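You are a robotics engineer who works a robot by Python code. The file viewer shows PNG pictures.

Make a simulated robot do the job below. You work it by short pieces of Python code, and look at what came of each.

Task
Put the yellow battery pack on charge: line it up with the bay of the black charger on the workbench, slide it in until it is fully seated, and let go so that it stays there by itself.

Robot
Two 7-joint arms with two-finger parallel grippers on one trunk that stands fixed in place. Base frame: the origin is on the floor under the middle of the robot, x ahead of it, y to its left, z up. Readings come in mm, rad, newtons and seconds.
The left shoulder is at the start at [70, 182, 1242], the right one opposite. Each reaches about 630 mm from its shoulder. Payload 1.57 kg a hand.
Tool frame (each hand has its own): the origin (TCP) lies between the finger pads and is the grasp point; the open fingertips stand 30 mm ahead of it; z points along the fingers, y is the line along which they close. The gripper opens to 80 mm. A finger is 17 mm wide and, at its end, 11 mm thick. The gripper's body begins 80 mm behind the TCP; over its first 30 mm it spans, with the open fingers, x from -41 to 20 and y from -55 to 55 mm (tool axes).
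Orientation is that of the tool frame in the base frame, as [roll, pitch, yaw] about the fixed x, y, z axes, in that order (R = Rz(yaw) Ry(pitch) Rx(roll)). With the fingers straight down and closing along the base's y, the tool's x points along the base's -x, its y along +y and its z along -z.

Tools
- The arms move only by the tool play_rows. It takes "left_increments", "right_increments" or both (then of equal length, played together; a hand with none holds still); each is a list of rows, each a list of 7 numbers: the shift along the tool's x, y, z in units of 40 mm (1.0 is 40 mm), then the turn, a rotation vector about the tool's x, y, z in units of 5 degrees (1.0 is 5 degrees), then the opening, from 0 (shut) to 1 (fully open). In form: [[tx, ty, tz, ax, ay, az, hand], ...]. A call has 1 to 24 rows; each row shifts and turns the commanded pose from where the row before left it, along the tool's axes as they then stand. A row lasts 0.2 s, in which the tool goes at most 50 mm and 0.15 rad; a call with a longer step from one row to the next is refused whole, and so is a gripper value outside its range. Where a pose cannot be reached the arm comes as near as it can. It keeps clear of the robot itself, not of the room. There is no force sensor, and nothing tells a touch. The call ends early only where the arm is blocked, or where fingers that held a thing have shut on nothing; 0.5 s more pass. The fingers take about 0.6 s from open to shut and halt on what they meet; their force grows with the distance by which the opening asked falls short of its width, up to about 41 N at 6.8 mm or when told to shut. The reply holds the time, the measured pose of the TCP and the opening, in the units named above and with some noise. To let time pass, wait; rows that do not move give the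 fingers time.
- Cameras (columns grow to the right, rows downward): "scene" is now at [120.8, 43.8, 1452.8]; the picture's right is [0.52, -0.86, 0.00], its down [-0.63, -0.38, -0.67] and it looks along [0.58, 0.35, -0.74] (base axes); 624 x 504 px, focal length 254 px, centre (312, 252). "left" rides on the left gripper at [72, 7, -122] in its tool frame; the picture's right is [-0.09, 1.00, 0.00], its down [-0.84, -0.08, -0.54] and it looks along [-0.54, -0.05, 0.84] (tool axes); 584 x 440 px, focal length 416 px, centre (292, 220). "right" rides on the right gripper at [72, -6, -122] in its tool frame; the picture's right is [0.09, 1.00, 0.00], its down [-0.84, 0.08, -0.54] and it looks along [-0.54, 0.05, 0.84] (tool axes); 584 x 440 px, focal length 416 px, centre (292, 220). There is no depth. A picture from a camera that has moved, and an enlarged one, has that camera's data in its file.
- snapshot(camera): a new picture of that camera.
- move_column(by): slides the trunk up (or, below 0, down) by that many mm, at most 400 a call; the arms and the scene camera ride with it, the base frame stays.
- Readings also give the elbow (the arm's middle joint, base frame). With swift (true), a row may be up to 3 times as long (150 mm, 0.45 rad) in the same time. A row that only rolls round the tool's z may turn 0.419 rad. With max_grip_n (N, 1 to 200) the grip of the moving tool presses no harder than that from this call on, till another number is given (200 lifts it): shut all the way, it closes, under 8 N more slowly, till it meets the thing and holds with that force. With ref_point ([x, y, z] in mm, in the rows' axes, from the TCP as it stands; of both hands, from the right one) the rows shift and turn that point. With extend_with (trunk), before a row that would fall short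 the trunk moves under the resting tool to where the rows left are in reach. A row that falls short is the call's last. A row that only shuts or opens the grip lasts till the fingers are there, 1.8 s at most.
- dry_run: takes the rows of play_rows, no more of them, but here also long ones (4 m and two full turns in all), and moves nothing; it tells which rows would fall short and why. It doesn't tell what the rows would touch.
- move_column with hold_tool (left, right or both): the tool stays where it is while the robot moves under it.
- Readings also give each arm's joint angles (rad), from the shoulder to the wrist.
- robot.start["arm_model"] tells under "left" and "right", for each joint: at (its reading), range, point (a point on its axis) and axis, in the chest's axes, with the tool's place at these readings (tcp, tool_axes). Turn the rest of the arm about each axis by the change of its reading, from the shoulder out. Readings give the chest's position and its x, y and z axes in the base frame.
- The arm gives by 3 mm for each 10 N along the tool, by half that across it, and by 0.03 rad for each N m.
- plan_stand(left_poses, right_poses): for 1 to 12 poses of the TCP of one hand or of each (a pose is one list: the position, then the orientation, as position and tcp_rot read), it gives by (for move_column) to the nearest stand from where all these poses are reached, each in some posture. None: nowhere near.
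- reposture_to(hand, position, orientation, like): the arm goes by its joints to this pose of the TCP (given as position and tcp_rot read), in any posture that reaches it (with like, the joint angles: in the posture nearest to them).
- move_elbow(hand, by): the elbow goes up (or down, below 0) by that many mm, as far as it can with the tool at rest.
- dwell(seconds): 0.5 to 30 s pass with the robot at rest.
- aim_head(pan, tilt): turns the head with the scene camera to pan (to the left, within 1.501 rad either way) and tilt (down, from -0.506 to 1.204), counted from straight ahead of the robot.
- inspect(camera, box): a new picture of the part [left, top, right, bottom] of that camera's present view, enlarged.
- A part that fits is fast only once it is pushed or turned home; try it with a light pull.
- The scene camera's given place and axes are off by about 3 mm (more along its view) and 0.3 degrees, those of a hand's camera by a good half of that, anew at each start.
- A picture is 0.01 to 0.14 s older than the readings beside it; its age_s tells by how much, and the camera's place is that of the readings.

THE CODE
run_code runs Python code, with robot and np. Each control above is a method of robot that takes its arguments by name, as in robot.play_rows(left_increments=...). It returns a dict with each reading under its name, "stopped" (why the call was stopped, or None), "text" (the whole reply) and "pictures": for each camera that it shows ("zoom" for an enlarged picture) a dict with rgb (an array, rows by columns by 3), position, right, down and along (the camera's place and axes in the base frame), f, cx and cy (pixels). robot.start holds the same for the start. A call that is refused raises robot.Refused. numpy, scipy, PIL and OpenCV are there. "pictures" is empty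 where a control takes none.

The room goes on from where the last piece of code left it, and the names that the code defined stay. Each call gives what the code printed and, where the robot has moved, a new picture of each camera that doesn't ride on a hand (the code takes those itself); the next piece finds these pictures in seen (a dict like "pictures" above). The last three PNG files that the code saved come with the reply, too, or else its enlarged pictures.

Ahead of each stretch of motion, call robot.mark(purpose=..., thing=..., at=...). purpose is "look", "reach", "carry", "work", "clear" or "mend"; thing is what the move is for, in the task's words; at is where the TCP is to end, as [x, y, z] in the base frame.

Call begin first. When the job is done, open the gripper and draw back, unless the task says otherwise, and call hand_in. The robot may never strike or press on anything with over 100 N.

Request:
begin()

```text
The code runs in /workdir/runs/start0.
clock: 0.0
left_position: [263.6, 385.4, 1141.3]
left_tcp_rot: [-3.141, 0.0, 3.141]
left_grip_width: 80.4
left_joint angles: [0.412, 1.96, -0.244, 1.794, 1.962, -1.672, 0.117]
left_elbow: [59.6, 387.4, 1325.8]
right_position: [329.4, 10.2, 1187.0]
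right_tcp_rot: [-3.141, -0.002, 3.142]
right_grip_width: 80.0
right_joint angles: [1.997, 0.073, -1.4, 1.354, -1.187, 1.841, -1.77]
right_elbow: [269.2, -172.7, 1336.7]
trunk travel left (down, up): [-880.0, 60.0]
chest position: [2.5, 3.1, 1243.2]
chest axes: [[1.0, -0.0004, -0.002], [0.0004, 1.0, -0.002], [0.002, 0.002, 1.0]]
head pan, tilt: [0.543, 0.829]
at 0 s; pictures: scene
```

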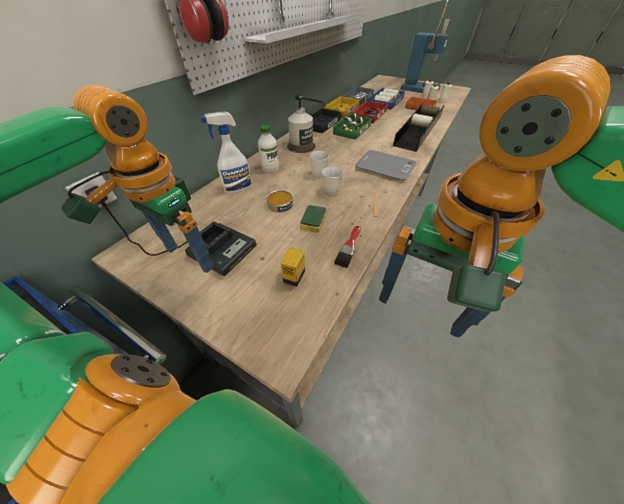

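```python
from PIL import Image
import json
print({k:v for k,v in robot.start.items() if k not in('pictures','text')})
def save(p,name,scale=1):
    im=Image.fromarray(p['rgb'])
    if scale!=1: im=im.resize((im.width*scale,im.height*scale),Image.LANCZOS)
    im.save(name)
P={}
r=robot.inspect(camera='scene',box=[170,200,270,290]);P['z_ch']=r['pictures']['zoom']
r=robot.inspect(camera='scene',box=[250,230,340,300]);P['z_bat']=r['pictures']['zoom']
r=robot.snapshot(camera='left');P['l0']=r['pictures']['left']
for k in P:
    save(P[k],k+'.png'); print(k,{a:(b if a!='rgb' else b.shape) for a,b in P[k].items()})
```

```text
{'stopped': None, 'clock': 0.0, 'left_position': [263.6, 385.4, 1141.3], 'left_tcp_rot': [-3.141, 0.0, 3.141], 'left_grip_width': 80.4, 'left_joint angles': [0.412, 1.96, -0.244, 1.794, 1.962, -1.672, 0.117], 'left_elbow': [59.6, 387.4, 1325.8], 'right_position': [329.4, 10.2, 1187.0], 'right_tcp_rot': [-3.141, -0.002, 3.142], 'right_grip_width': 80.0, 'right_joint angles': [1.997, 0.073, -1.4, 1.354, -1.187, 1.841, -1.77], 'right_elbow': [269.2, -172.7, 1336.7], 'trunk travel left (down, up)': [-880.0, 60.0], 'chest position': [2.5, 3.1, 1243.2], 'chest axes': [[1.0, -0.0004, -0.002], [0.0004, 1.0, -0.002], [0.002, 0.002, 1.0]], 'head pan, tilt': [0.543, 0.829], 'arm_model': {'left': {'at': [0.41242, 1.96088, -0.2447, 1.7949, 1.96123, -1.67133, 0.11659], 'range': [[-1.15192, 2.96706], [-0.40143, 2.56563], [-2.56563, 2.56563], [0.03491, 2.51327], [-2.86234, 2.86234], [-2.00713, 2.00713], [-3.00197, 3.00197]], 'point': [[67.5, 127.3, 0.2], [67.5, 179.6, 0.3], [57.5, 240.1, 23.2], [56.0, 383.5, 80.9], [121.2, 396.6, 96.1], [256.7, 380.7, 110.3], [256.9, 380.9, 55.3]], 'axis': [[0.0, -1.0, -0.002], [0.9153, -0.0008, 0.4027], [0.1531, -0.9242, -0.3499], [0.1396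, 0.3707, -0.9182], [-0.9879, 0.116, -0.1034], [-0.1161, -0.9932, -0.0043], [-0.0035, -0.0039, 1.0]], 'slides': [False, False, False, False, False, False, False], 'tcp': [257.4, 381.5, -99.7], 'tool_axes': [[-1.0, -0.0001, -0.0035], [-0.0002, 1.0, 0.0039], [0.0035, 0.0039, -1.0]]}, 'right': {'at': [1.99578, 0.07278, -1.39993, 1.35403, -1.1863, 1.8408, -1.76994], 'range': [[-1.15192, 2.96706], [-0.40143, 2.56563], [-2.56563, 2.56563], [0.03491, 2.51327], [-2.86234, 2.86234], [-2.00713, 2.00713], [-3.00197, 3.00197]], 'point': [[67.5, -132.3, -0.3], [67.5, -184.5, -0.4], [127.0, -189.3, 26.6], [265.7, -178.5, 93.9], [297.8, -124.0, 119.5], [323.9, 5.4, 156.7], [324.0, 5.6, 101.7]], 'axis': [[0.0, -1.0, -0.002], [0.4142, 0.0018, -0.9102], [0.9078, -0.0734, 0.4129], [-0.4194, -0.1713, 0.8915], [0.19, 0.9437, 0.2708], [-0.9802, 0.198, -0.0023], [0.0031, 0.0036, -1.0]], 'slides': [False, False, False, False, False, False, False], 'tcp': [324.5, 6.1, -53.3], 'tool_axes': [[-1.0, 0.0003, -0.0031], [0.0002, 1.0, 0.0036], [0.0031, 0.0036, -1.0]]}}}
z_ch {'position': array([ 120.8,   43.8, 1452.8]), 'right': array([ 5.164e-01, -8.563e-01,  7.000e-04]), 'down': array([-0.6328, -0.3822, -0.6734]), 'along': array([ 0.5769,  0.3473, -0.7393]), 'f': 1421.3, 'cx': 827.2, 'cy': 291.2, 'age_s': 0.027, 'rgb': (504, 624, 3)}
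z_bat {'position': array([ 120.8,   43.8, 1452.8]), 'right': array([ 5.164e-01, -8.563e-01,  7.000e-04]), 'down': array([-0.6328, -0.3822, -0.6734]), 'along': array([ 0.5769,  0.3473, -0.7393]), 'f': 1759.7, 'cx': 429.9, 'cy': 161.9, 'age_s': 0.027, 'rgb': (504, 624, 3)}
l0 {'position': array([ 189.5,  390.7, 1263.3]), 'right': array([ 9.210e-02,  9.957e-01, -6.000e-04]), 'down': array([ 0.8367, -0.077 ,  0.5422]), 'along': array([ 0.5399, -0.0504, -0.8402]), 'f': 416.2, 'cx': 292.0, 'cy': 220.0, 'age_s': 0.042, 'rgb': (440, 584, 3)}
at 0 s; pictures: z_ch.png, z_bat.png, l0.png
```

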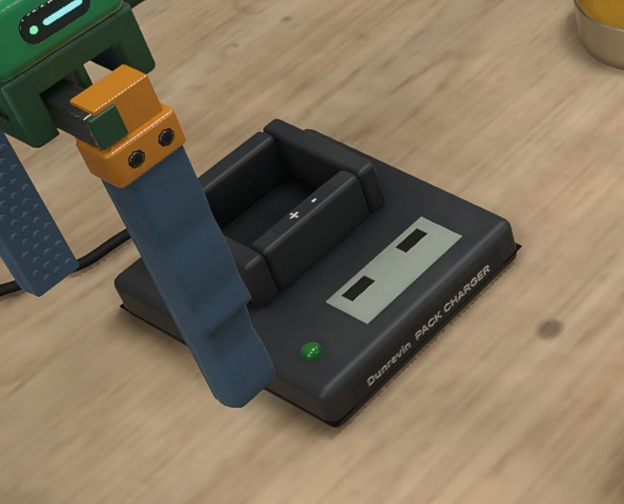

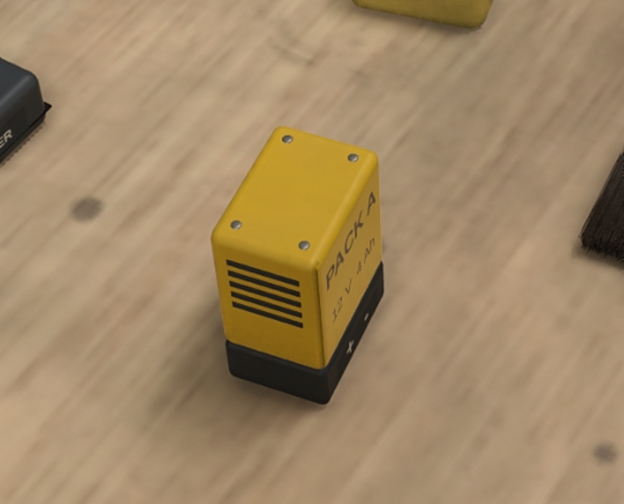

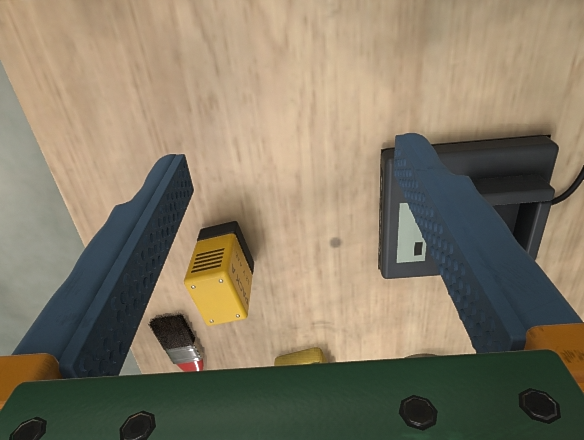

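```python
r=robot.inspect(camera='left',box=[160,205,290,335]);P['zl_bat']=r['pictures']['zoom']
r=robot.inspect(camera='left',box=[370,120,584,300]);P['zl_ch']=r['pictures']['zoom']
r=robot.snapshot(camera='right');P['r0']=r['pictures']['right']
for k in ['zl_bat','zl_ch','r0']:
    save(P[k],k+'.png',2); print(k,{a:(b if a!='rgb' else b.shape) for a,b in P[k].items()})
```

```text
zl_bat {'position': array([ 189.5,  390.7, 1263.3]), 'right': array([ 9.210e-02,  9.957e-01, -6.000e-04]), 'down': array([ 0.8367, -0.077 ,  0.5422]), 'along': array([ 0.5399, -0.0504, -0.8402]), 'f': 1408.7, 'cx': 518.8, 'cy': 50.8, 'age_s': 0.042, 'rgb': (440, 584, 3)}
zl_ch {'position': array([ 189.5,  390.7, 1263.3]), 'right': array([ 9.210e-02,  9.957e-01, -6.000e-04]), 'down': array([ 0.8367, -0.077 ,  0.5422]), 'along': array([ 0.5399, -0.0504, -0.8402]), 'f': 1017.4, 'cx': -129.8, 'cy': 244.4, 'age_s': 0.042, 'rgb': (440, 584, 3)}
r0 {'position': array([ 257.8,    5.3, 1310. ]), 'right': array([-0.0918,  0.9958, -0.0011]), 'down': array([0.8368, 0.0777, 0.5419]), 'along': array([ 0.5398,  0.0488, -0.8404]), 'f': 416.2, 'cx': 292.0, 'cy': 220.0, 'age_s': 0.041, 'rgb': (440, 584, 3)}
at 0 s; pictures: zl_bat.png, zl_ch.png, r0.png
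```

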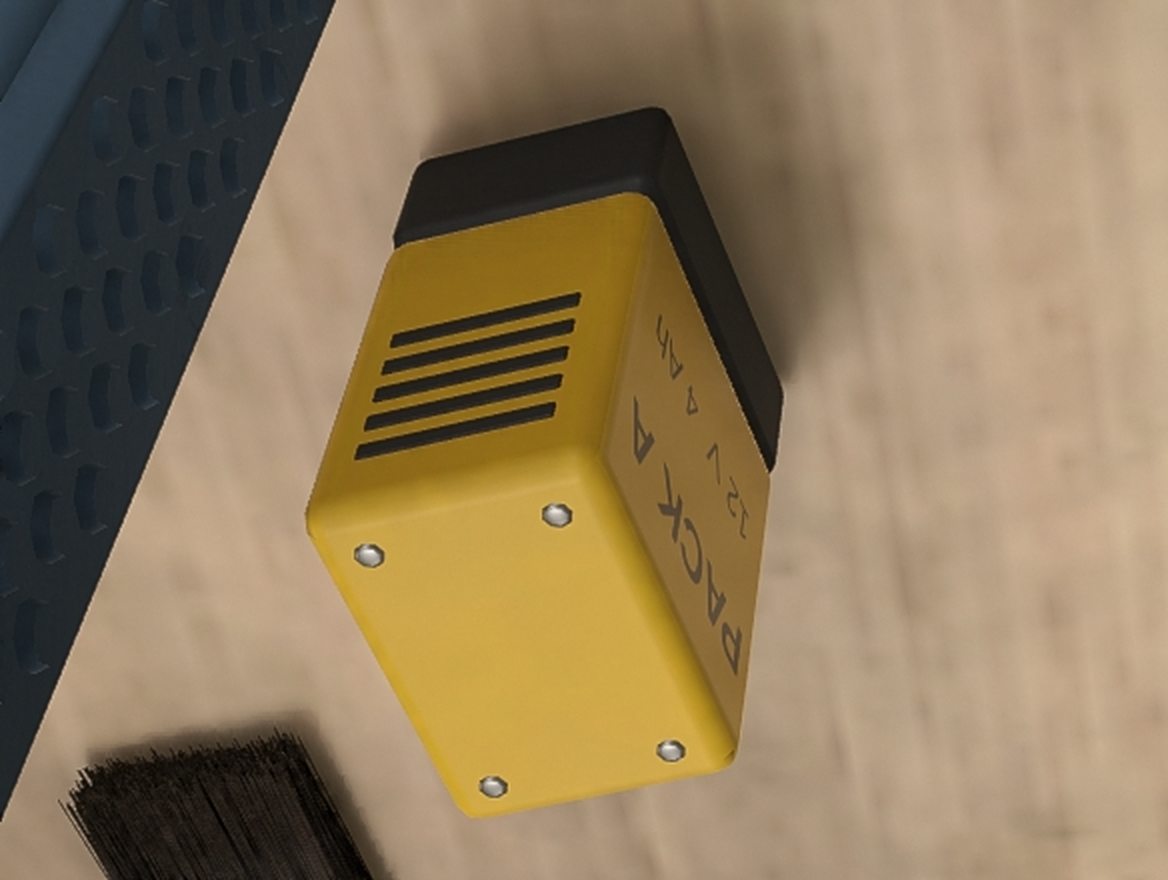

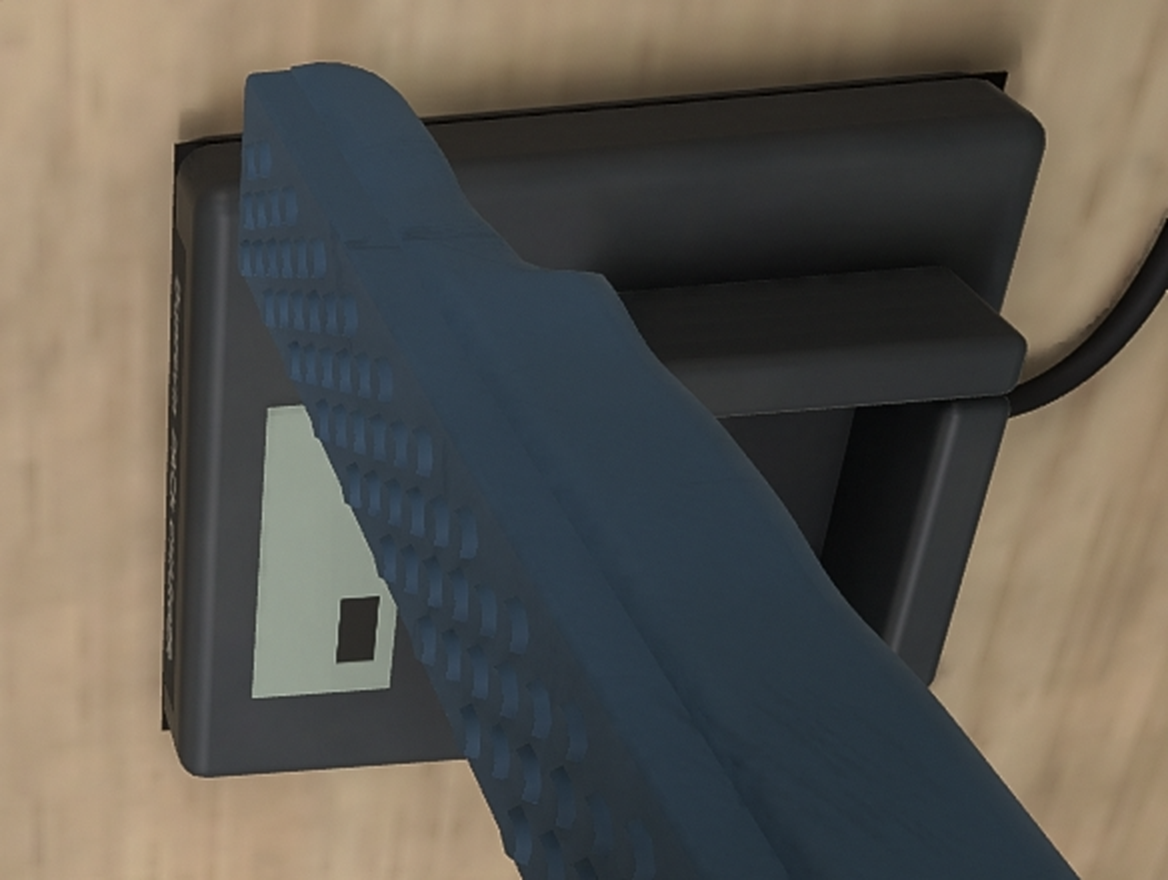

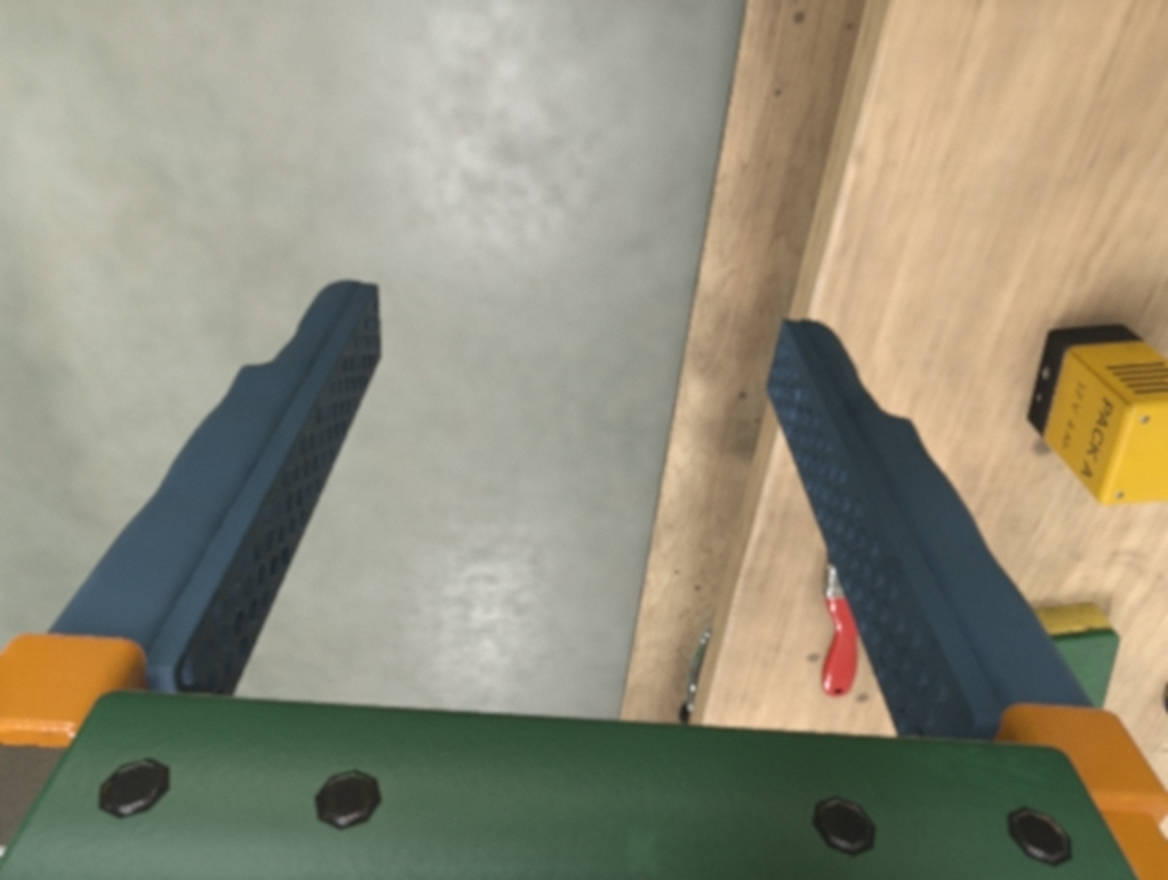

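```python
np.set_printoptions(precision=2,suppress=True)
def ray(p,u,v):
    d=np.array(p['along'])+np.array(p['right'])*(u-p['cx'])/p['f']+np.array(p['down'])*(v-p['cy'])/p['f']
    return np.array(p['position'],float),d/np.linalg.norm(d)
def tri(*obs):
    A=np.zeros((3,3));b=np.zeros(3);rs=[]
    for p,u,v in obs:
        o,d=ray(p,u,v);M=np.eye(3)-np.outer(d,d);A+=M;b+=M@o;rs.append((o,d,M))
    x=np.linalg.solve(A,b)
    return x,[round(float(np.linalg.norm(M@(x-o))),2) for o,d,M in rs]
def onz(p,u,v,z):
    o,d=ray(p,u,v);return o+d*(z-o[2])/d[2]
def proj(p,X):
    X=np.array(X,float)-np.array(p['position']);z=X@np.array(p['along'])
    return np.stack([p['cx']+p['f']*(X@np.array(p['right']))/z,p['cy']+p['f']*(X@np.array(p['down']))/z],-1)
S={'A':((287,139),(671,750)),'B':((353,157),(493,787)),'C':((304,245),(369,555)),'D':((236,225),(556,515))}
scr={}
for k,(a,b) in S.items():
    x,e=tri((P['z_bat'],*a),(P['zl_bat'],b[0]/2,b[1]/2));scr[k]=x;print(k,x,e)
print(np.mean(list(scr.values()),0), scr['A']-scr['D'],scr['B']-scr['C'],scr['A']-scr['B'],scr['D']-scr['C'])
# charger base corners
for n,a,b in [('near -y',(338,428),(175,144)),('far -y',(522,246),(162,730)),('near +y',(119,306),(1007,71)),('lcd far -y',(461,236),(252,698)),('lcd near -y',(365,323),(268,407)),('lcd far +y',(422,216),(389,688))]:
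    print(n,*tri((P['z_ch'],*a),(P['zl_ch'],b[0]/2,b[1]/2)))
r=robot.inspect(camera='scene',box=[190,215,245,260]);P['z_ch2']=r['pictures']['zoom']
def gam(p,name,g=0.5,scale=2):
    a=(255*(p['rgb']/255.)**g).astype(np.uint8)
    im=Image.fromarray(a);im=im.resize((im.width*scale,im.height*scale),Image.LANCZOS);im.save(name)
gam(P['z_ch2'],'z_ch2.png');gam(P['z_ch'],'z_ch.png');gam(P['z_bat'],'z_bat.png',0.7)
```

```text
A [468.8  313.89 985.42] [0.42, 0.42]
B [473.28 288.24 985.9 ] [0.33, 0.33]
C [429.96 280.42 985.7 ] [0.17, 0.17]
D [425.59 305.95 985.34] [0.27, 0.27]
[449.41 297.13 985.59] [43.21  7.95  0.08] [43.32  7.81  0.19] [-4.48 25.66 -0.48] [-4.37 25.52 -0.36]
near -y [352.39 458.9  900.93] [0.45, 0.45]
far -y [491.8  458.08 905.9 ] [0.63, 0.63]
near +y [352.64 614.76 899.  ] [0.29, 0.29]
lcd far -y [465.59 472.38 928.71] [0.55, 0.55]
lcd near -y [395.1  472.5  928.75] [0.1, 0.1]
lcd far +y [467.64 501.54 926.41] [0.4, 0.4]
at 0 s; pictures: z_ch2.png, z_ch.png, z_bat.png
```

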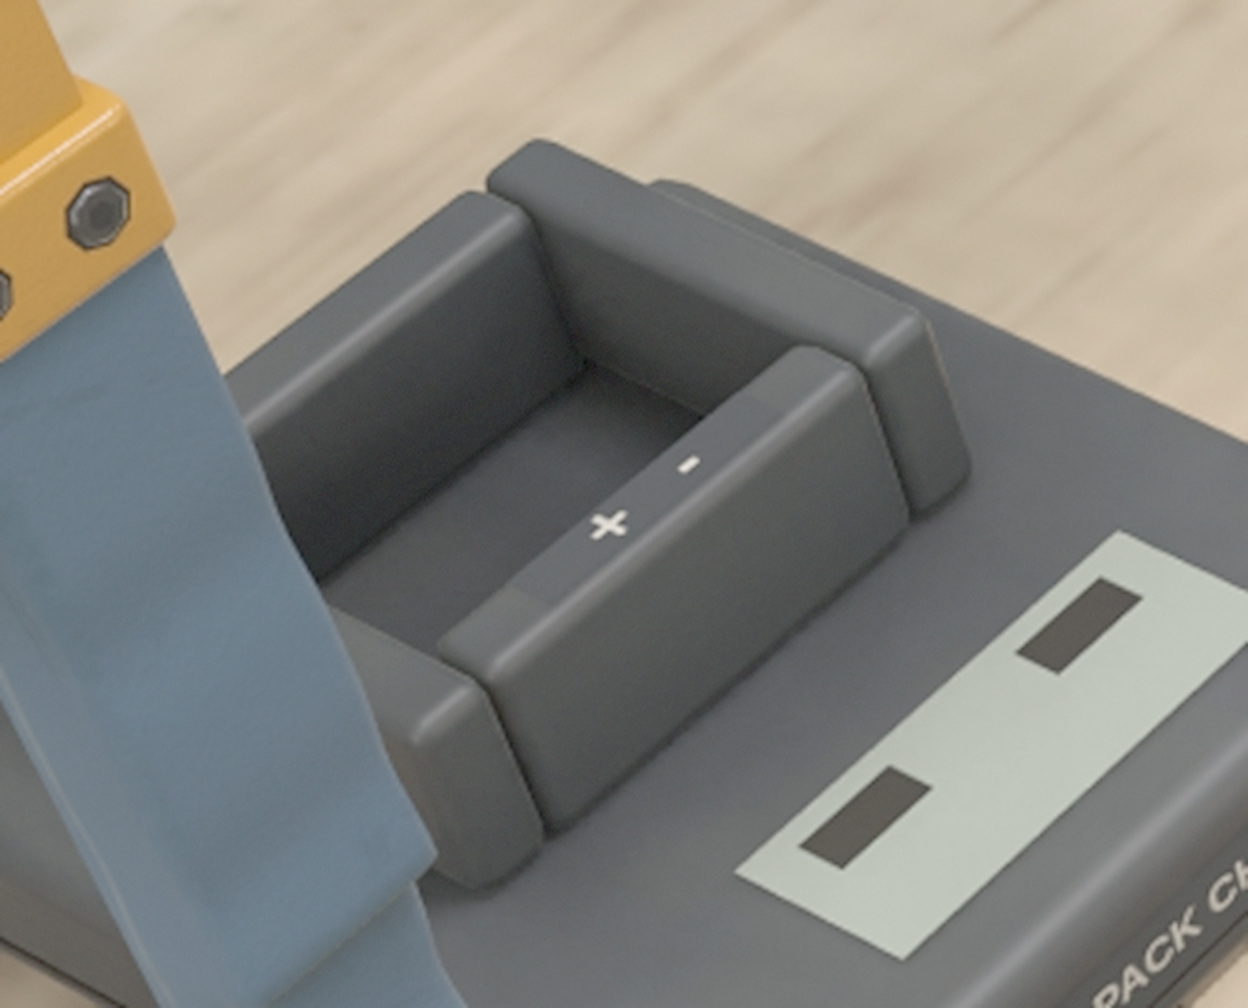

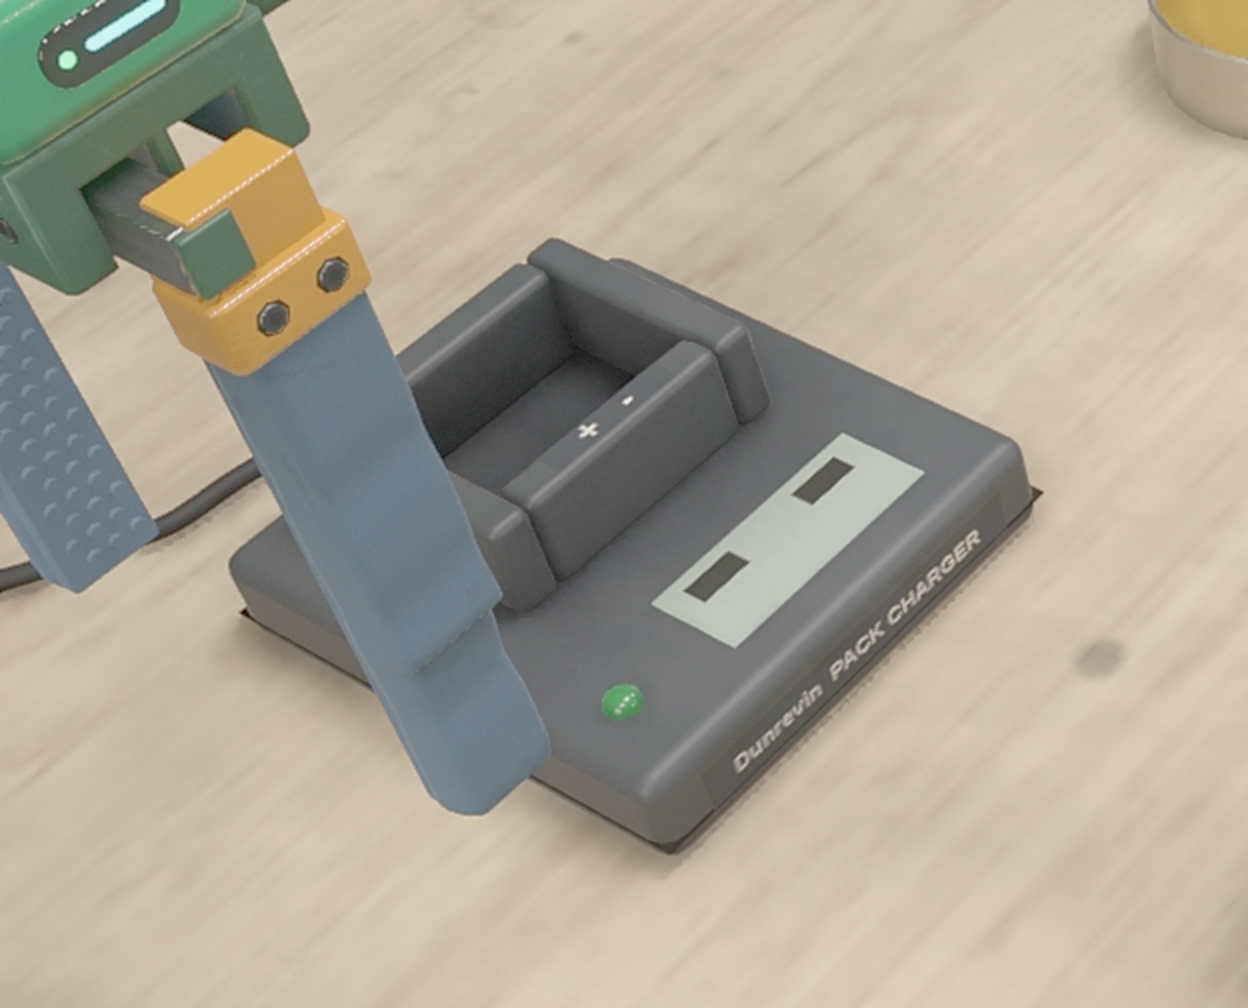

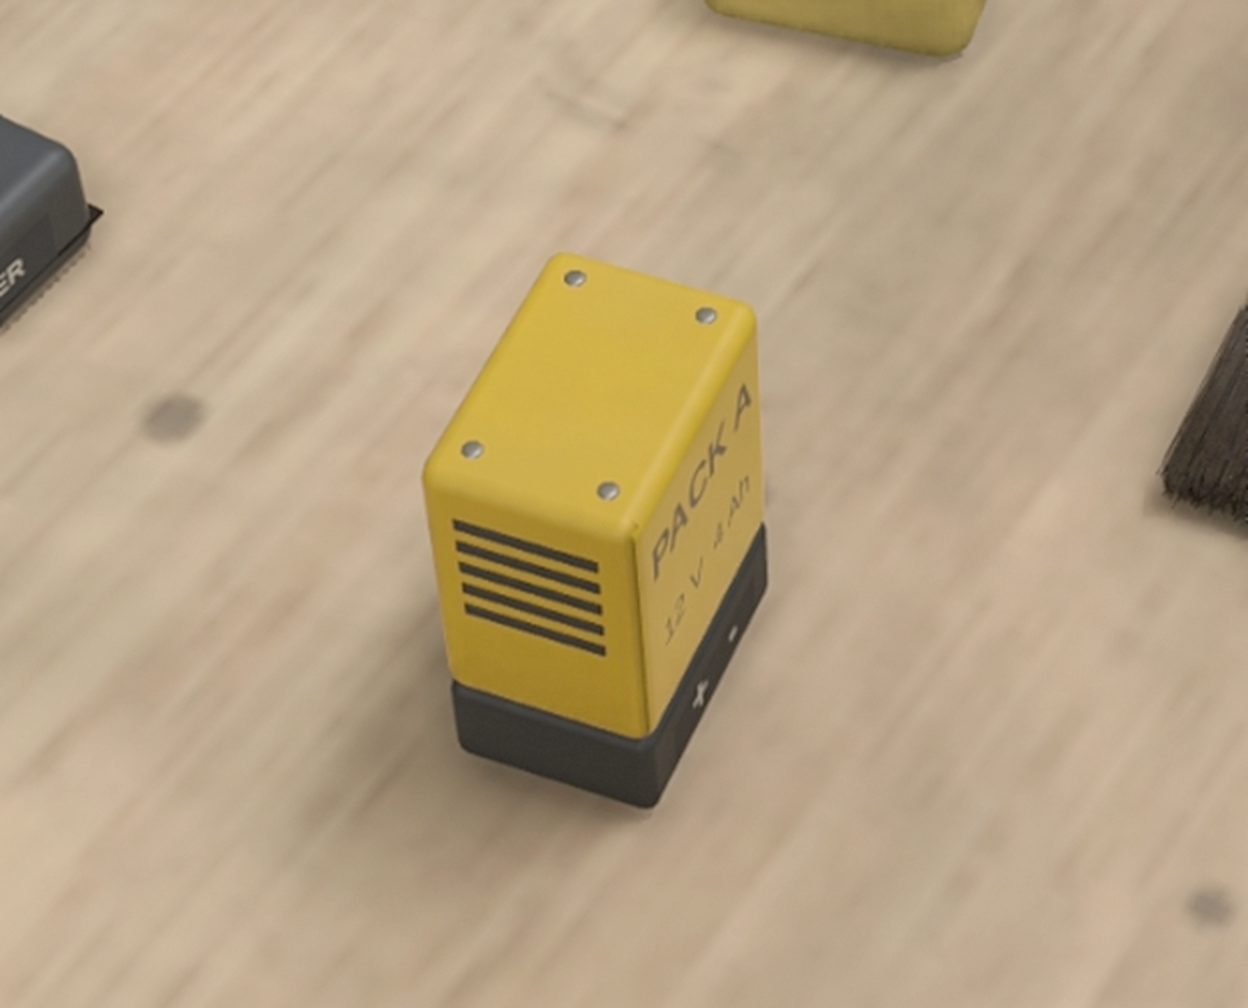

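```python
p=P['z_ch2']
for zd in (926,928):
    print('deck',zd)
    for n,uv in [('inner floor far +y',(586,361)),('front wall bottom near',(545,836)),('front wall bottom far',(910,520)),('lcd',(735,872)),('lcd',(904,960)),('lcd',(1120,530))]:
        print(n,onz(p,uv[0]/2,uv[1]/2,zd))
for zt in (955,958,961):
    print(zt)
    for n,uv in [('top inner far+y',(525,205)),('front top outer near',(478,675)),('front top outer far',(860,360)),('front inner near',(432,645)),('front inner far',(805,340)),('+',(608,524)),('-',(688,465))]:
        print(n,onz(p,uv[0]/2,uv[1]/2,zt))
# table knot
print(tri((P['z_bat'],87,208.5),(P['l0'],335.5,242.5)))
# battery base corners
print(tri((P['z_bat'],460/2,750/2),(P['zl_bat'],664/2,106/2)))
print(tri((P['z_bat'],655/2,810/2),(P['zl_bat'],418/2,160/2)))
print(tri((P['z_bat'],452/2,682/2),(P['zl_bat'],655/2,188/2)))
print(robot.plan_stand(left_poses=[[449,297,975,-3.1416,0,3.1416+0.18],[449,297,1070,-3.1416,0,3.1416+0.18],[422,570,1070,-3.1416,0,3.1416],[422,570,995,-3.1416,0,3.1416]]))
```

```text
deck 926
inner floor far +y [454.4  585.34 926.  ]
front wall bottom near [388.78 525.86 926.  ]
front wall bottom far [454.27 526.28 926.  ]
lcd [396.63 501.16 926.  ]
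lcd [396.7  472.97 926.  ]
lcd [467.16 501.32 926.  ]
deck 928
inner floor far +y [453.13 583.29 928.  ]
front wall bottom near [387.76 524.03 928.  ]
front wall bottom far [453.01 524.45 928.  ]
lcd [395.58 499.42 928.  ]
lcd [395.66 471.34 928.  ]
lcd [465.85 499.58 928.  ]
955
top inner far+y [453.62 584.44 955.  ]
front top outer near [388.89 525.8  955.  ]
front top outer far [454.3  525.66 955.  ]
front inner near [389.63 534.38 955.  ]
front inner far [453.43 534.36 955.  ]
+ [415.96 531.39 955.  ]
- [428.81 530.51 955.  ]
958
top inner far+y [451.62 581.19 958.  ]
front top outer near [387.27 522.89 958.  ]
front top outer far [452.29 522.76 958.  ]
front inner near [388.01 531.43 958.  ]
front inner far [451.43 531.41 958.  ]
+ [414.18 528.45 958.  ]
- [426.96 527.58 958.  ]
961
top inner far+y [449.61 577.93 961.  ]
front top outer near [385.66 519.99 961.  ]
front top outer far [450.28 519.85 961.  ]
front inner near [386.39 528.47 961.  ]
front inner far [449.42 528.45 961.  ]
+ [412.4  525.51 961.  ]
- [425.1  524.65 961.  ]
(array([457.37, 413.  , 898.1 ]), [0.02, 0.02])
(array([418.02, 311.79, 900.52]), [0.12, 0.12])
(array([425.06, 272.09, 900.58]), [0.47, 0.47])
(array([419.34, 312.46, 920.54]), [0.29, 0.29])
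{'stopped': None, 'text': 'by: None', 'by': None, 'pictures': {}}
at 0 s; pictures: scene
```

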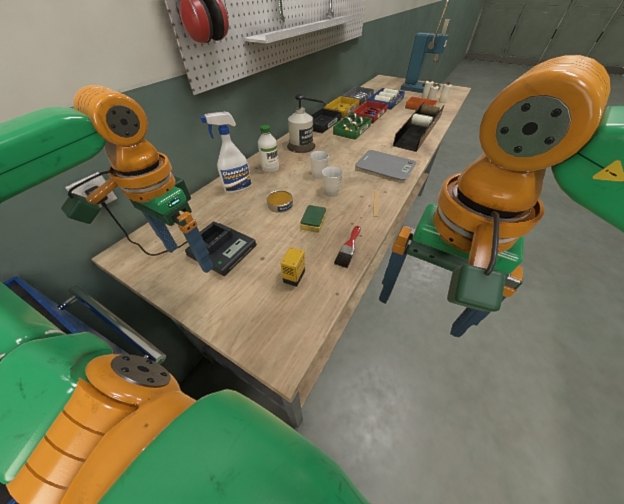

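```python
from scipy.spatial.transform import Rotation as Rot, Slerp
def Rtool(theta,yaw,flip=False):
    R=Rot.from_euler('z',yaw,degrees=True)*Rot.from_euler('y',-theta,degrees=True)*Rot.from_matrix(np.diag([-1.,1,-1]))
    if flip: R=R*Rot.from_euler('z',180,degrees=True)
    return R
def pose(p,R): return [float(v) for v in p]+[float(v) for v in R.as_euler('xyz')]
print(Rtool(60,0).as_matrix())
for th in (45,50,55,60,65,70):
  for off in (0,8):
    ps=[pose([449-off,297,968],Rtool(th,10.3)),pose([449-off,297,1040],Rtool(th,10.3)),pose([421-off,561,1040],Rtool(th,0)),pose([421-off,561,985],Rtool(th,0))]
    print(th,off,robot.plan_stand(left_poses=ps)['by'],robot.plan_stand(left_poses=ps[2:])['by'],robot.plan_stand(left_poses=ps[:2])['by'])
M=robot.start['arm_model']['left']
def fk(q):
    pts=np.array(M['point']+[M['tcp']],float);ax=np.array(M['axis'],float);T=np.array(M['tool_axes'],float)
    for i in range(7):
        R=Rot.from_rotvec(ax[i]/np.linalg.norm(ax[i])*(q[i]-M['at'][i]))
        pts[i+1:]=R.apply(pts[i+1:]-pts[i])+pts[i]
        if i<6: ax[i+1:]=R.apply(ax[i+1:])
        T=R.apply(T)
    return pts,T.T
for e in (0.035,0.2,0.4,0.6,0.8,1.0,2.0,2.2,2.4,2.51):
    q=list(M['at']);q[3]=e;pts,T=fk(q);print(e,np.linalg.norm(pts[5]-pts[1]))
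r=robot.inspect(camera='scene',box=[40,120,240,282]);P['z_hand']=r['pictures']['zoom'];save(P['z_hand'],'z_hand.png',2)
r=robot.inspect(camera='scene',box=[365,185,565,347]);P['z_rhand']=r['pictures']['zoom'];save(P['z_rhand'],'z_rhand.png',2)
print(proj(P['z_hand'],P['l0']['position'])*2,proj(P['z_rhand'],P['r0']['position'])*2)
sc=robot.start['pictures']['scene']
print(onz(sc,290,400,900),onz(sc,92,259,900),onz(sc,470,88,900))
```

```text
[[-0.5   0.    0.87]
 [ 0.    1.    0.  ]
 [-0.87  0.   -0.5 ]]
45 0 None None 0.0
45 8 None None 0.0
50 0 None None 0.0
50 8 None None 0.0
55 0 None None 0.0
55 8 None None 0.0
60 0 None None 0.0
60 8 None None 0.0
65 0 None None 0.0
65 8 None None 0.0
70 0 None None 0.0
70 8 None None 0.0
0.035 420.7519077600016
0.2 422.40648151144114
0.4 420.56619917943726
0.6 414.53045387065544
0.8 404.3598515815413
1.0 390.1565587682941
2.0 264.987426476315
2.2 230.9026921319233
2.4 194.5522798337528
2.51 173.73394218206033
[317.54 566.54] [627.57 639.82]
[200.46 140.81 900.  ] [202.3  830.22 900.  ] [2500.11  155.17  900.  ]
at 0 s; pictures: scene, z_hand.png, z_rhand.png
```

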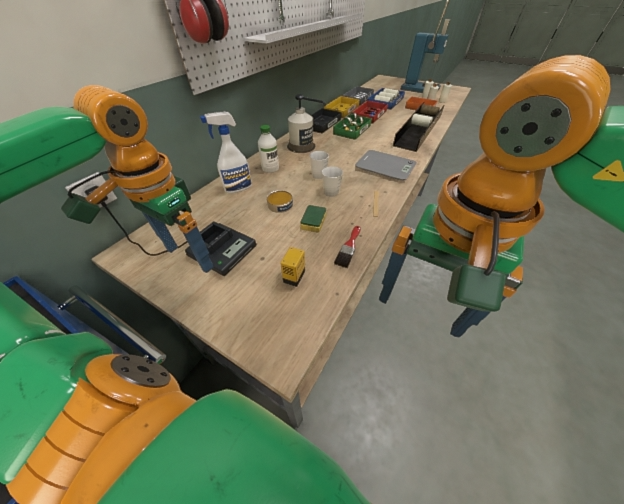

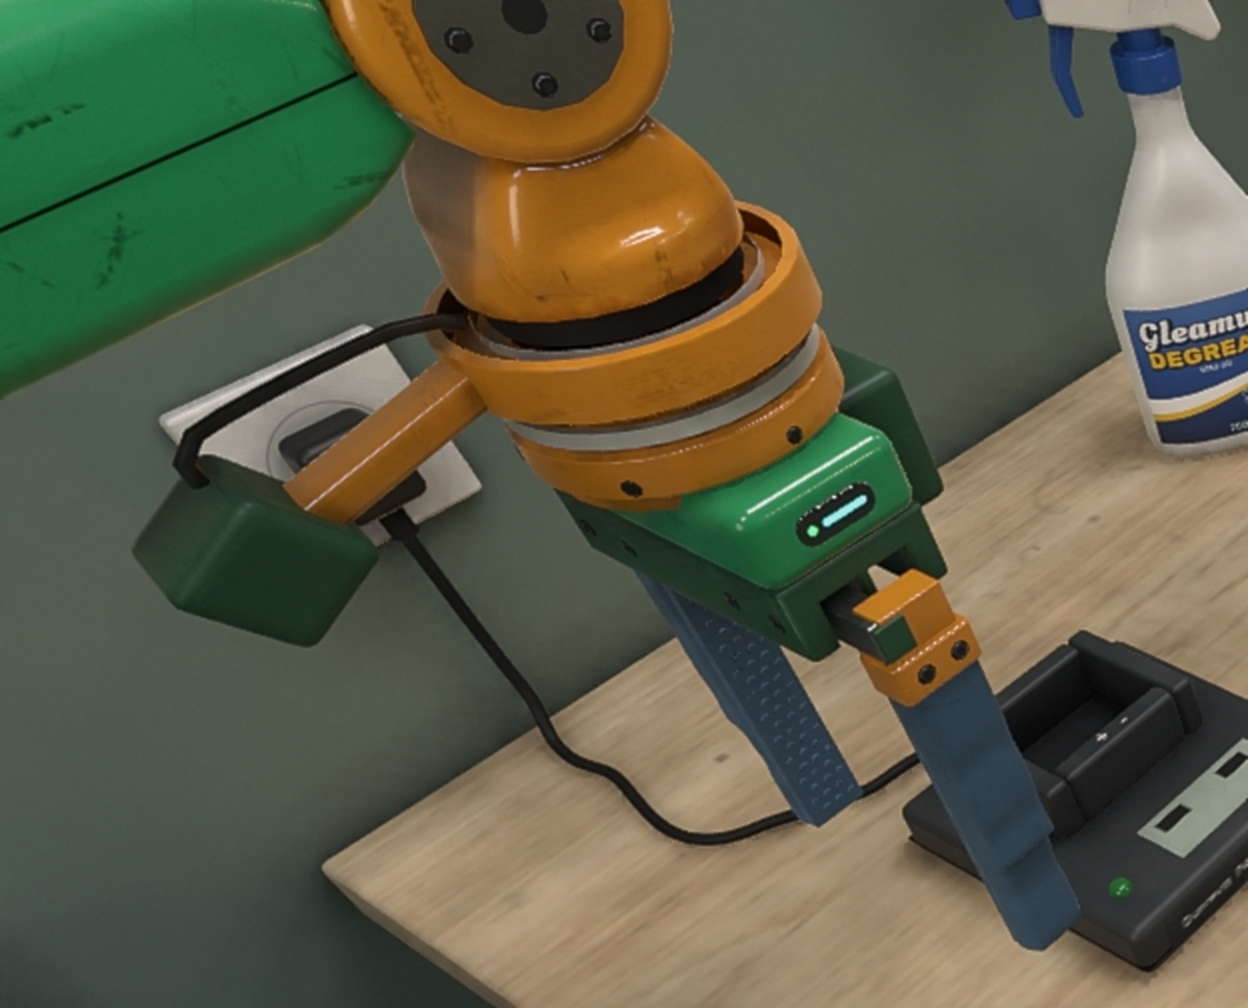

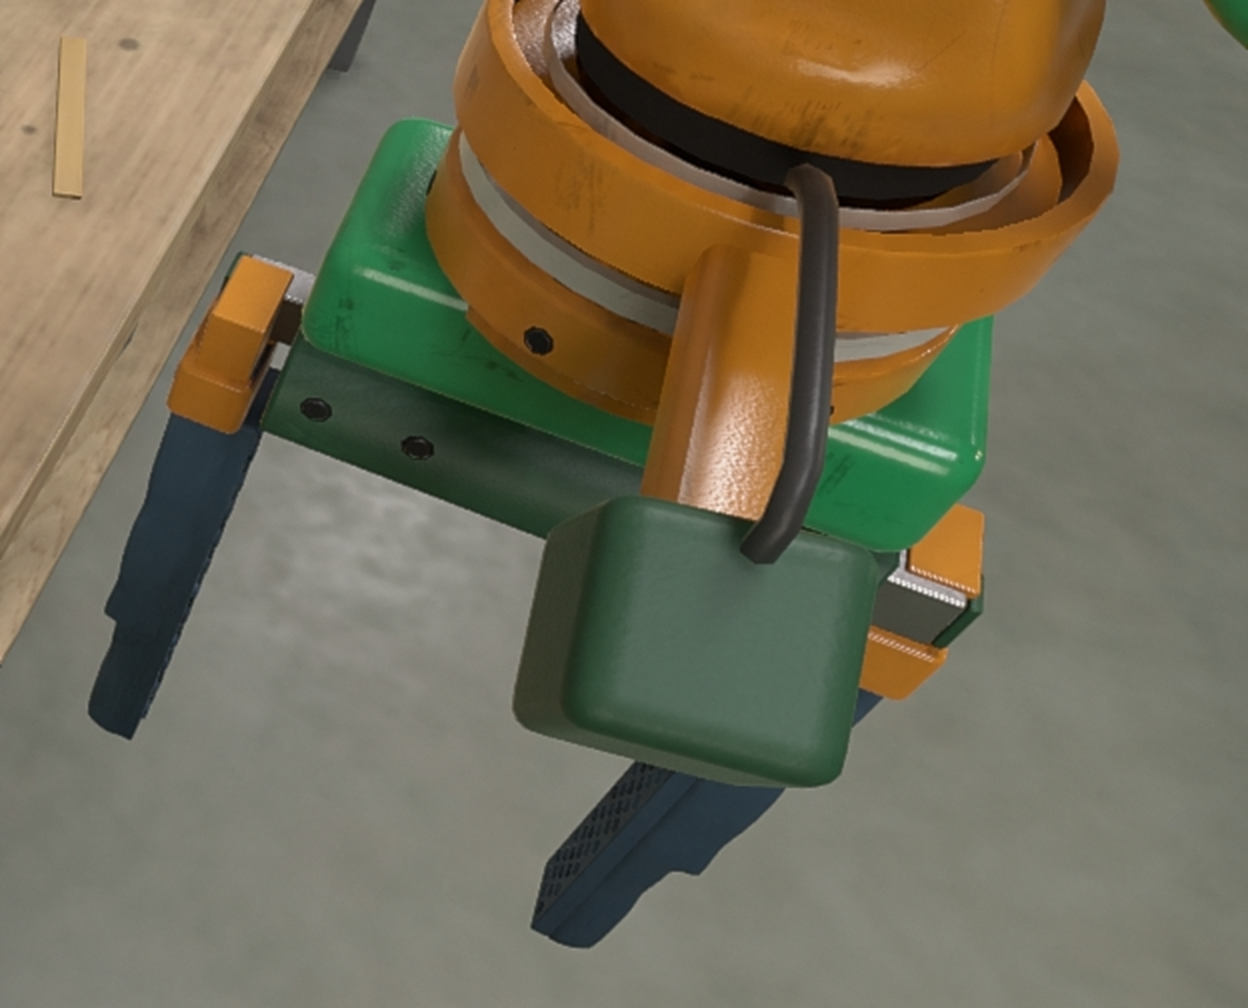

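```python
import time
t0=time.time()
sh=np.array([70,182.7])
for name,yaw in (('fwd',0),('left',90)):
  for th in (50,60,70,80,89):
    out=[]
    R=Rtool(th,yaw);w=np.array([421,560,995])-210*R.as_matrix()[:,2]
    for flip in (False,True):
        out.append(robot.plan_stand(left_poses=[pose([421,560,995],Rtool(th,yaw,flip))])['by'])
    print(name,th,out,round(np.linalg.norm(w[:2]-sh),1),w,time.time()-t0)
for y in (550,540,530,520):
    print(y,robot.plan_stand(left_poses=[pose([421,y,995],Rtool(60,0))])['by'])
```

```text
fwd 50 [None, None] 422.5 [ 260.13  560.   1129.99] 0.21065688133239746
fwd 60 [None, None] 413.5 [ 239.13  560.   1100.  ] 0.422821044921875
fwd 70 [None, None] 407.4 [ 223.66  560.   1066.82] 0.631511926651001
fwd 80 [None, None] 403.9 [ 214.19  560.   1031.47] 0.8381786346435547
fwd 89 [None, None] 402.8 [211.03 560.   998.67] 1.0472502708435059
left 50 [None, None] 412.4 [ 421.    399.13 1129.99] 1.262821912765503
left 60 [None, None] 401.7 [ 421.    378.13 1100.  ] 1.475151538848877
left 70 [-200.0, -200.0] 394.4 [ 421.    362.66 1066.82] 1.6887857913970947
left 80 [-200.0, -200.0] 390.2 [ 421.    353.19 1031.47] 1.9125382900238037
left 89 [-200.0, -200.0] 388.8 [421.   350.03 998.67] 2.1262121200561523
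550 None
540 -100.0
530 -100.0
520 -100.0
at 0 s; pictures: scene
```

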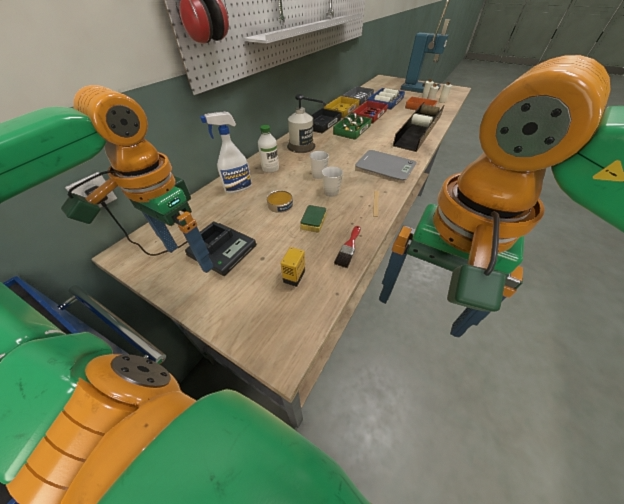

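```python
def cur(r,h='left'): return np.array(r[h+'_position'],float),Rot.from_euler('xyz',r[h+'_tcp_rot'])
def rows_from(p0,R0,wps):
    rows=[]
    for p,R,g in wps:
        p=np.array(p,float)
        d=R0.inv().apply(p-p0)/40;a=(R0.inv()*R).as_rotvec(degrees=True)/5
        rows.append([*map(float,d),*map(float,a),float(g)]);p0,R0=p,R
    return rows
p0,R0=cur(robot.start)
for th,dz in ((60,130),(65,140),(55,110)):
    up=np.array([0,0,dz])
    wps=[(np.array([440,296,1025])+up,Rtool(th,10.3),1),(np.array([449,297,968])+up,Rtool(th,10.3),1),(np.array([449,297,1040])+up,Rtool(th,10.3),1),(np.array([421,560,1040])+up,Rtool(th,0),1),(np.array([421,560,988])+up,Rtool(th,0),1),(np.array([421,565,988])+up,Rtool(th,0),1),(np.array([421,570,988])+up,Rtool(th,0),1),(np.array([421,580,988])+up,Rtool(th,0),1)]
    r=robot.dry_run(left_increments=rows_from(p0,R0,wps));print(th,r)
```

```text
60 {'stopped': None, 'text': 'left hand would fall short: row 8 (row 8: the arm is stretched; short by 9.0 mm and 0.0 rad; no clear posture reaches the last pose from here; it does with the tool turned by [0.122, 0.0, 0.227] rad about the base axes; with extend_with the robot looks for a place from which the rows are in reach)', 'left hand would fall short': 'row 8 (row 8: the arm is stretched; short by 9.0 mm and 0.0 rad; no clear posture reaches the last pose from here; it does with the tool turned by [0.122, 0.0, 0.227] rad about the base axes; with extend_with the robot looks for a place from which the rows are in reach)', 'pictures': {}}
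65 {'stopped': None, 'text': 'left hand would fall short: row 8 (row 8: joint 1 at its end (1 is at the shoulder); short by 8.0 mm and 0.0 rad; no clear posture reaches the last pose from here; it does with the tool turned by [0.105, 0.0, 0.244] rad about the base axes; with extend_with the robot looks for a place from which the rows are in reach)', 'left hand would fall short': 'row 8 (row 8: joint 1 at its end (1 is at the shoulder); short by 8.0 mm and 0.0 rad; no clear posture reaches the last pose from here; it does with the tool turned by [0.105, 0.0, 0.244] rad about the base axes; with extend_with the robot looks for a place from which the rows are in reach)', 'pictures': {}}
55 {'stopped': None, 'text': 'left hand would fall short: row 7, 8 (row 7: the arm is stretched; short by 4.0 mm and 0.0 rad; no clear posture reaches the last pose from here; it does with the tool turned by [0.157, 0.0, 0.209] rad about the base axes; with extend_with the robot looks for a place from which the rows are in reach)', 'left hand would fall short': 'row 7, 8 (row 7: the arm is stretched; short by 4.0 mm and 0.0 rad; no clear posture reaches the last pose from here; it does with the tool turned by [0.157, 0.0, 0.209] rad about the base axes; with extend_with the robot looks for a place from which the rows are in reach)', 'pictures': {}}
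at 0 s; pictures: scene
```

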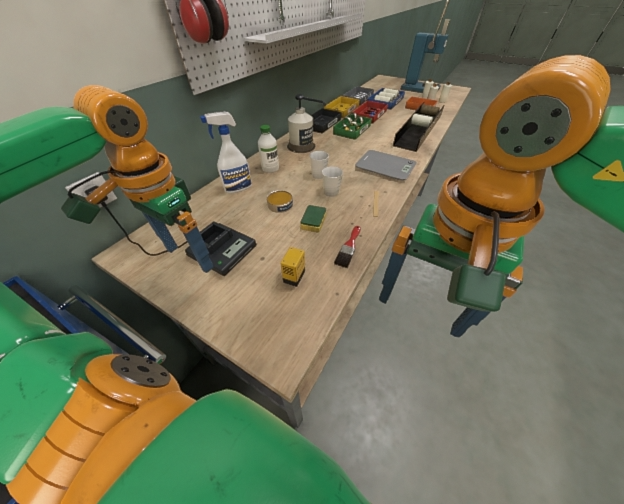

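```python
from scipy.optimize import least_squares
lo,hi=np.array(M['range']).T
Cax=np.array(robot.start['chest axes']);Cp=np.array(robot.start['chest position'])
def ik(p,R,dz,q0,w=0.5,mid=0.0):
    pc=Cax@(np.array(p)-Cp+[0,0,dz]);Rc=Cax@R.as_matrix()
    def f(q):
        pts,T=fk(q)
        return np.r_[pts[-1]-pc,200*Rot.from_matrix(Rc.T@T).as_rotvec(),w*(q-q0)]
    s=least_squares(f,np.clip(q0,lo+1e-3,hi-1e-3),bounds=(lo,hi));pts,T=fk(s.x)
    return s.x,np.linalg.norm(s.fun[:6]),Cax.T@pts[3]+Cp-[0,0,dz]
for th,dz in ((60,130),(62,150),(65,160),(65,175)):
    print('th',th,'dz',dz)
    q=np.array(M['at']);pp,RR=p0-[0,0,dz],R0
    for p,R in [([440,296,1020],Rtool(th,10.3)),([446,296.5,965],Rtool(th,10.3)),([446,296.5,1030],Rtool(th,10.3)),([418,560,1030],Rtool(th,0)),([418,560,985],Rtool(th,0))]:
        sl=Slerp([0,1],Rot.concatenate([RR,R]))
        for s in np.linspace(0,1,6)[1:]:
            q,e,el=ik(pp+(np.array(p)-pp)*s,sl(s),dz,q)
        pp,RR=np.array(p,float),R
        print(p,q,round(e,2),el)
```

```text
th 60 dz 130
[440, 296, 1020] [ 0.54  1.38 -0.39  2.33  0.66 -1.23  1.08] 0.0 [ 113.51  395.46 1080.74]
[446, 296.5, 965] [ 0.36  1.33 -0.48  2.28  0.4  -1.1   1.19] 0.0 [ 110.35  392.59 1062.83]
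[446, 296.5, 1030] [ 0.61  1.33 -0.4   2.29  0.69 -1.28  1.01] 0.0 [ 122.09  392.58 1075.07]
[418, 560, 1030] [ 0.89  1.2   0.23  0.64  1.3  -1.32 -0.97] 0.02 [ 141.39  388.2  1083.4 ]
[418, 560, 985] [ 0.67  1.14  0.38  0.64  1.35 -1.24 -1.06] 0.0 [ 137.99  384.87 1060.97]
th 62 dz 150
[440, 296, 1020] [ 0.58  1.38 -0.36  2.34  0.69 -1.26  1.06] 0.0 [ 114.46  395.67 1063.58]
[446, 296.5, 965] [ 0.38  1.36 -0.44  2.31  0.42 -1.12  1.19] 0.0 [ 109.29  394.34 1049.82]
[446, 296.5, 1030] [ 0.66  1.32 -0.37  2.3   0.72 -1.31  0.99] 0.0 [ 124.21  392.46 1057.49]
[418, 560, 1030] [ 0.95  1.21  0.23  0.65  1.27 -1.34 -0.95] 0.02 [ 141.91  388.71 1068.65]
[418, 560, 985] [ 0.68  1.15  0.42  0.68  1.33 -1.27 -1.02] 0.0 [ 136.89  385.78 1043.14]
th 65 dz 160
[440, 296, 1020] [ 0.6   1.43 -0.4   2.37  0.64 -1.22  1.12] 0.0 [ 109.28  397.72 1062.48]
[446, 296.5, 965] [ 0.41  1.41 -0.5   2.33  0.36 -1.09  1.27] 0.0 [ 106.54  396.5  1049.08]
[446, 296.5, 1030] [ 0.68  1.37 -0.41  2.33  0.68 -1.27  1.05] 0.0 [ 118.81  394.96 1055.4 ]
[418, 560, 1030] [ 0.88  1.22  0.29  0.69  1.34 -1.32 -0.95] 0.02 [ 137.19  389.88 1055.32]
[418, 560, 985] [ 0.62  1.15  0.48  0.72  1.38 -1.25 -1.02] 0.0 [ 132.81  386.2  1029.69]
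th 65 dz 175
[440, 296, 1020] [ 0.63  1.38 -0.33  2.35  0.71 -1.29  1.04] 0.0 [ 115.83  395.79 1041.71]
[446, 296.5, 965] [ 0.41  1.4  -0.41  2.34  0.44 -1.13  1.2 ] 0.0 [ 107.59  396.24 1033.59]
[446, 296.5, 1030] [ 0.72  1.32 -0.35  2.31  0.73 -1.34  0.98] 0.0 [ 126.89  392.26 1035.59]
[418, 560, 1030] [ 1.03  1.21  0.23  0.66  1.25 -1.36 -0.94] 0.02 [ 142.66  389.1  1050.04]
[418, 560, 985] [ 0.71  1.16  0.47  0.72  1.31 -1.3  -1.  ] 0.0 [ 136.67  386.55 1021.06]
at 0 s; pictures: none, as the robot has not moved
```

```python
TH=62;YB=10.2;DZ=150
bc=np.array([449.4,297.1,0]);ub=np.array([np.cos(np.radians(YB)),np.sin(np.radians(YB)),0])
grasp=bc-3*ub+[0,0,965];pre=bc-45*ub+[0,0,1003];Rpre=Rtool(48,YB);Rg=Rtool(TH,YB)
def ease(n):
    v=np.sin(np.pi*(np.arange(n)+0.5)/n)**0.7
    return np.cumsum(v)/v.sum()
def line(pa,Ra,pb,Rb,n,g):
    sl=Slerp([0,1],Rot.concatenate([Ra,Rb]));pa=np.array(pa,float);pb=np.array(pb,float)
    return [(pa+(pb-pa)*s,sl(min(s,1)),g) for s in ease(n)]
up=np.array([0,0,DZ]);Rb=Rtool(TH,0)
wps=line(p0,R0,pre+up,Rpre,6,1)+line(pre+up,Rpre,grasp+up,Rg,3,1)+line(grasp+up,Rg,grasp+up+[0,30,75],Rg,2,1)+line(grasp+up+[0,30,75],Rg,up+[418,560,1035],Rb,7,1)+line(up+[418,560,1035],Rb,up+[418,560,980],Rb,4,1)+[(up+[421,565,980],Rb,1)]
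print(len(wps),robot.dry_run(left_increments=rows_from(p0,R0,wps))['text'])
print(pre,grasp)
```

```text
23 every row is in reach
[ 405.11  289.13 1003.  ] [446.45 296.57 965.  ]
at 0 s; pictures: scene
```

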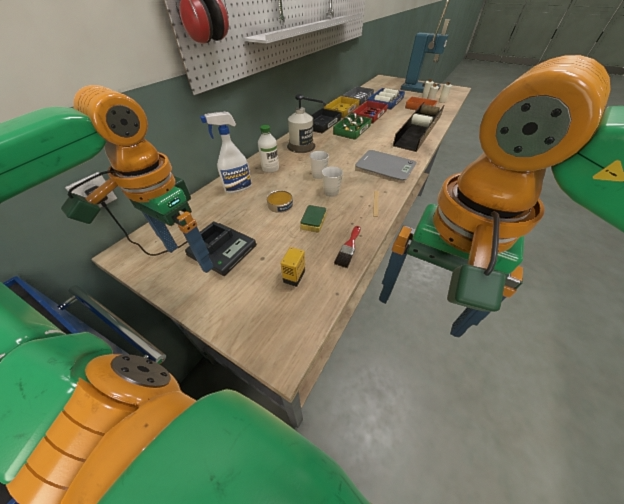

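```python
def show(r):
    print({k:r[k] for k in ('stopped','clock','left_position','left_tcp_rot','left_grip_width','left_joint angles','left_elbow','chest position') if k in r})
    p,R=cur(r);z=R.as_matrix()[:,2];y=R.as_matrix()[:,1]
    print('lean',np.degrees(np.arccos(-z[2])),'yaw',np.degrees(np.arctan2(-y[0],y[1])),'roll',np.degrees(np.arcsin(y[2])))
pre=bc-38*ub+[0,0,992];Rpre=Rtool(50,YB)
robot.mark(purpose='reach',thing='yellow battery pack',at=[float(v) for v in grasp])
rows=rows_from(p0,R0,line(p0,R0,pre+up,Rpre,10,1))
print(np.abs(np.array(rows)).max(0))
r=robot.play_rows(left_increments=rows);show(r);last=r;print(r['pictures'].keys())
r=robot.inspect(camera='scene',box=[168,204,272,288]);P['z_ch3']=r['pictures']['zoom'];gam(P['z_ch3'],'z_ch3.png')
r=robot.inspect(camera='scene',box=[186,215,241,260]);P['z_ch4']=r['pictures']['zoom'];gam(P['z_ch4'],'z_ch4.png')
r=robot.snapshot(camera='left');P['l1']=r['pictures']['left'];save(P['l1'],'l1.png',2)
```

```text
[0.48 0.38 0.23 0.13 1.39 0.27 1.  ]
{'stopped': None, 'clock': 3.2, 'left_position': [407.5, 288.8, 1141.8], 'left_tcp_rot': [3.133, 0.875, -2.97], 'left_grip_width': 80.4, 'left_joint angles': [-0.091, 1.808, 0.18, 2.395, 0.956, -1.082, 1.285], 'left_elbow': [99.9, 391.7, 1297.4], 'chest position': [2.8, 2.6, 1243.3]}
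lean 50.135573485443715 yaw 10.20941782236716 roll 0.3155750709084009
dict_keys([])
at 3 s; pictures: scene, z_ch3.png, z_ch4.png, l1.png
```

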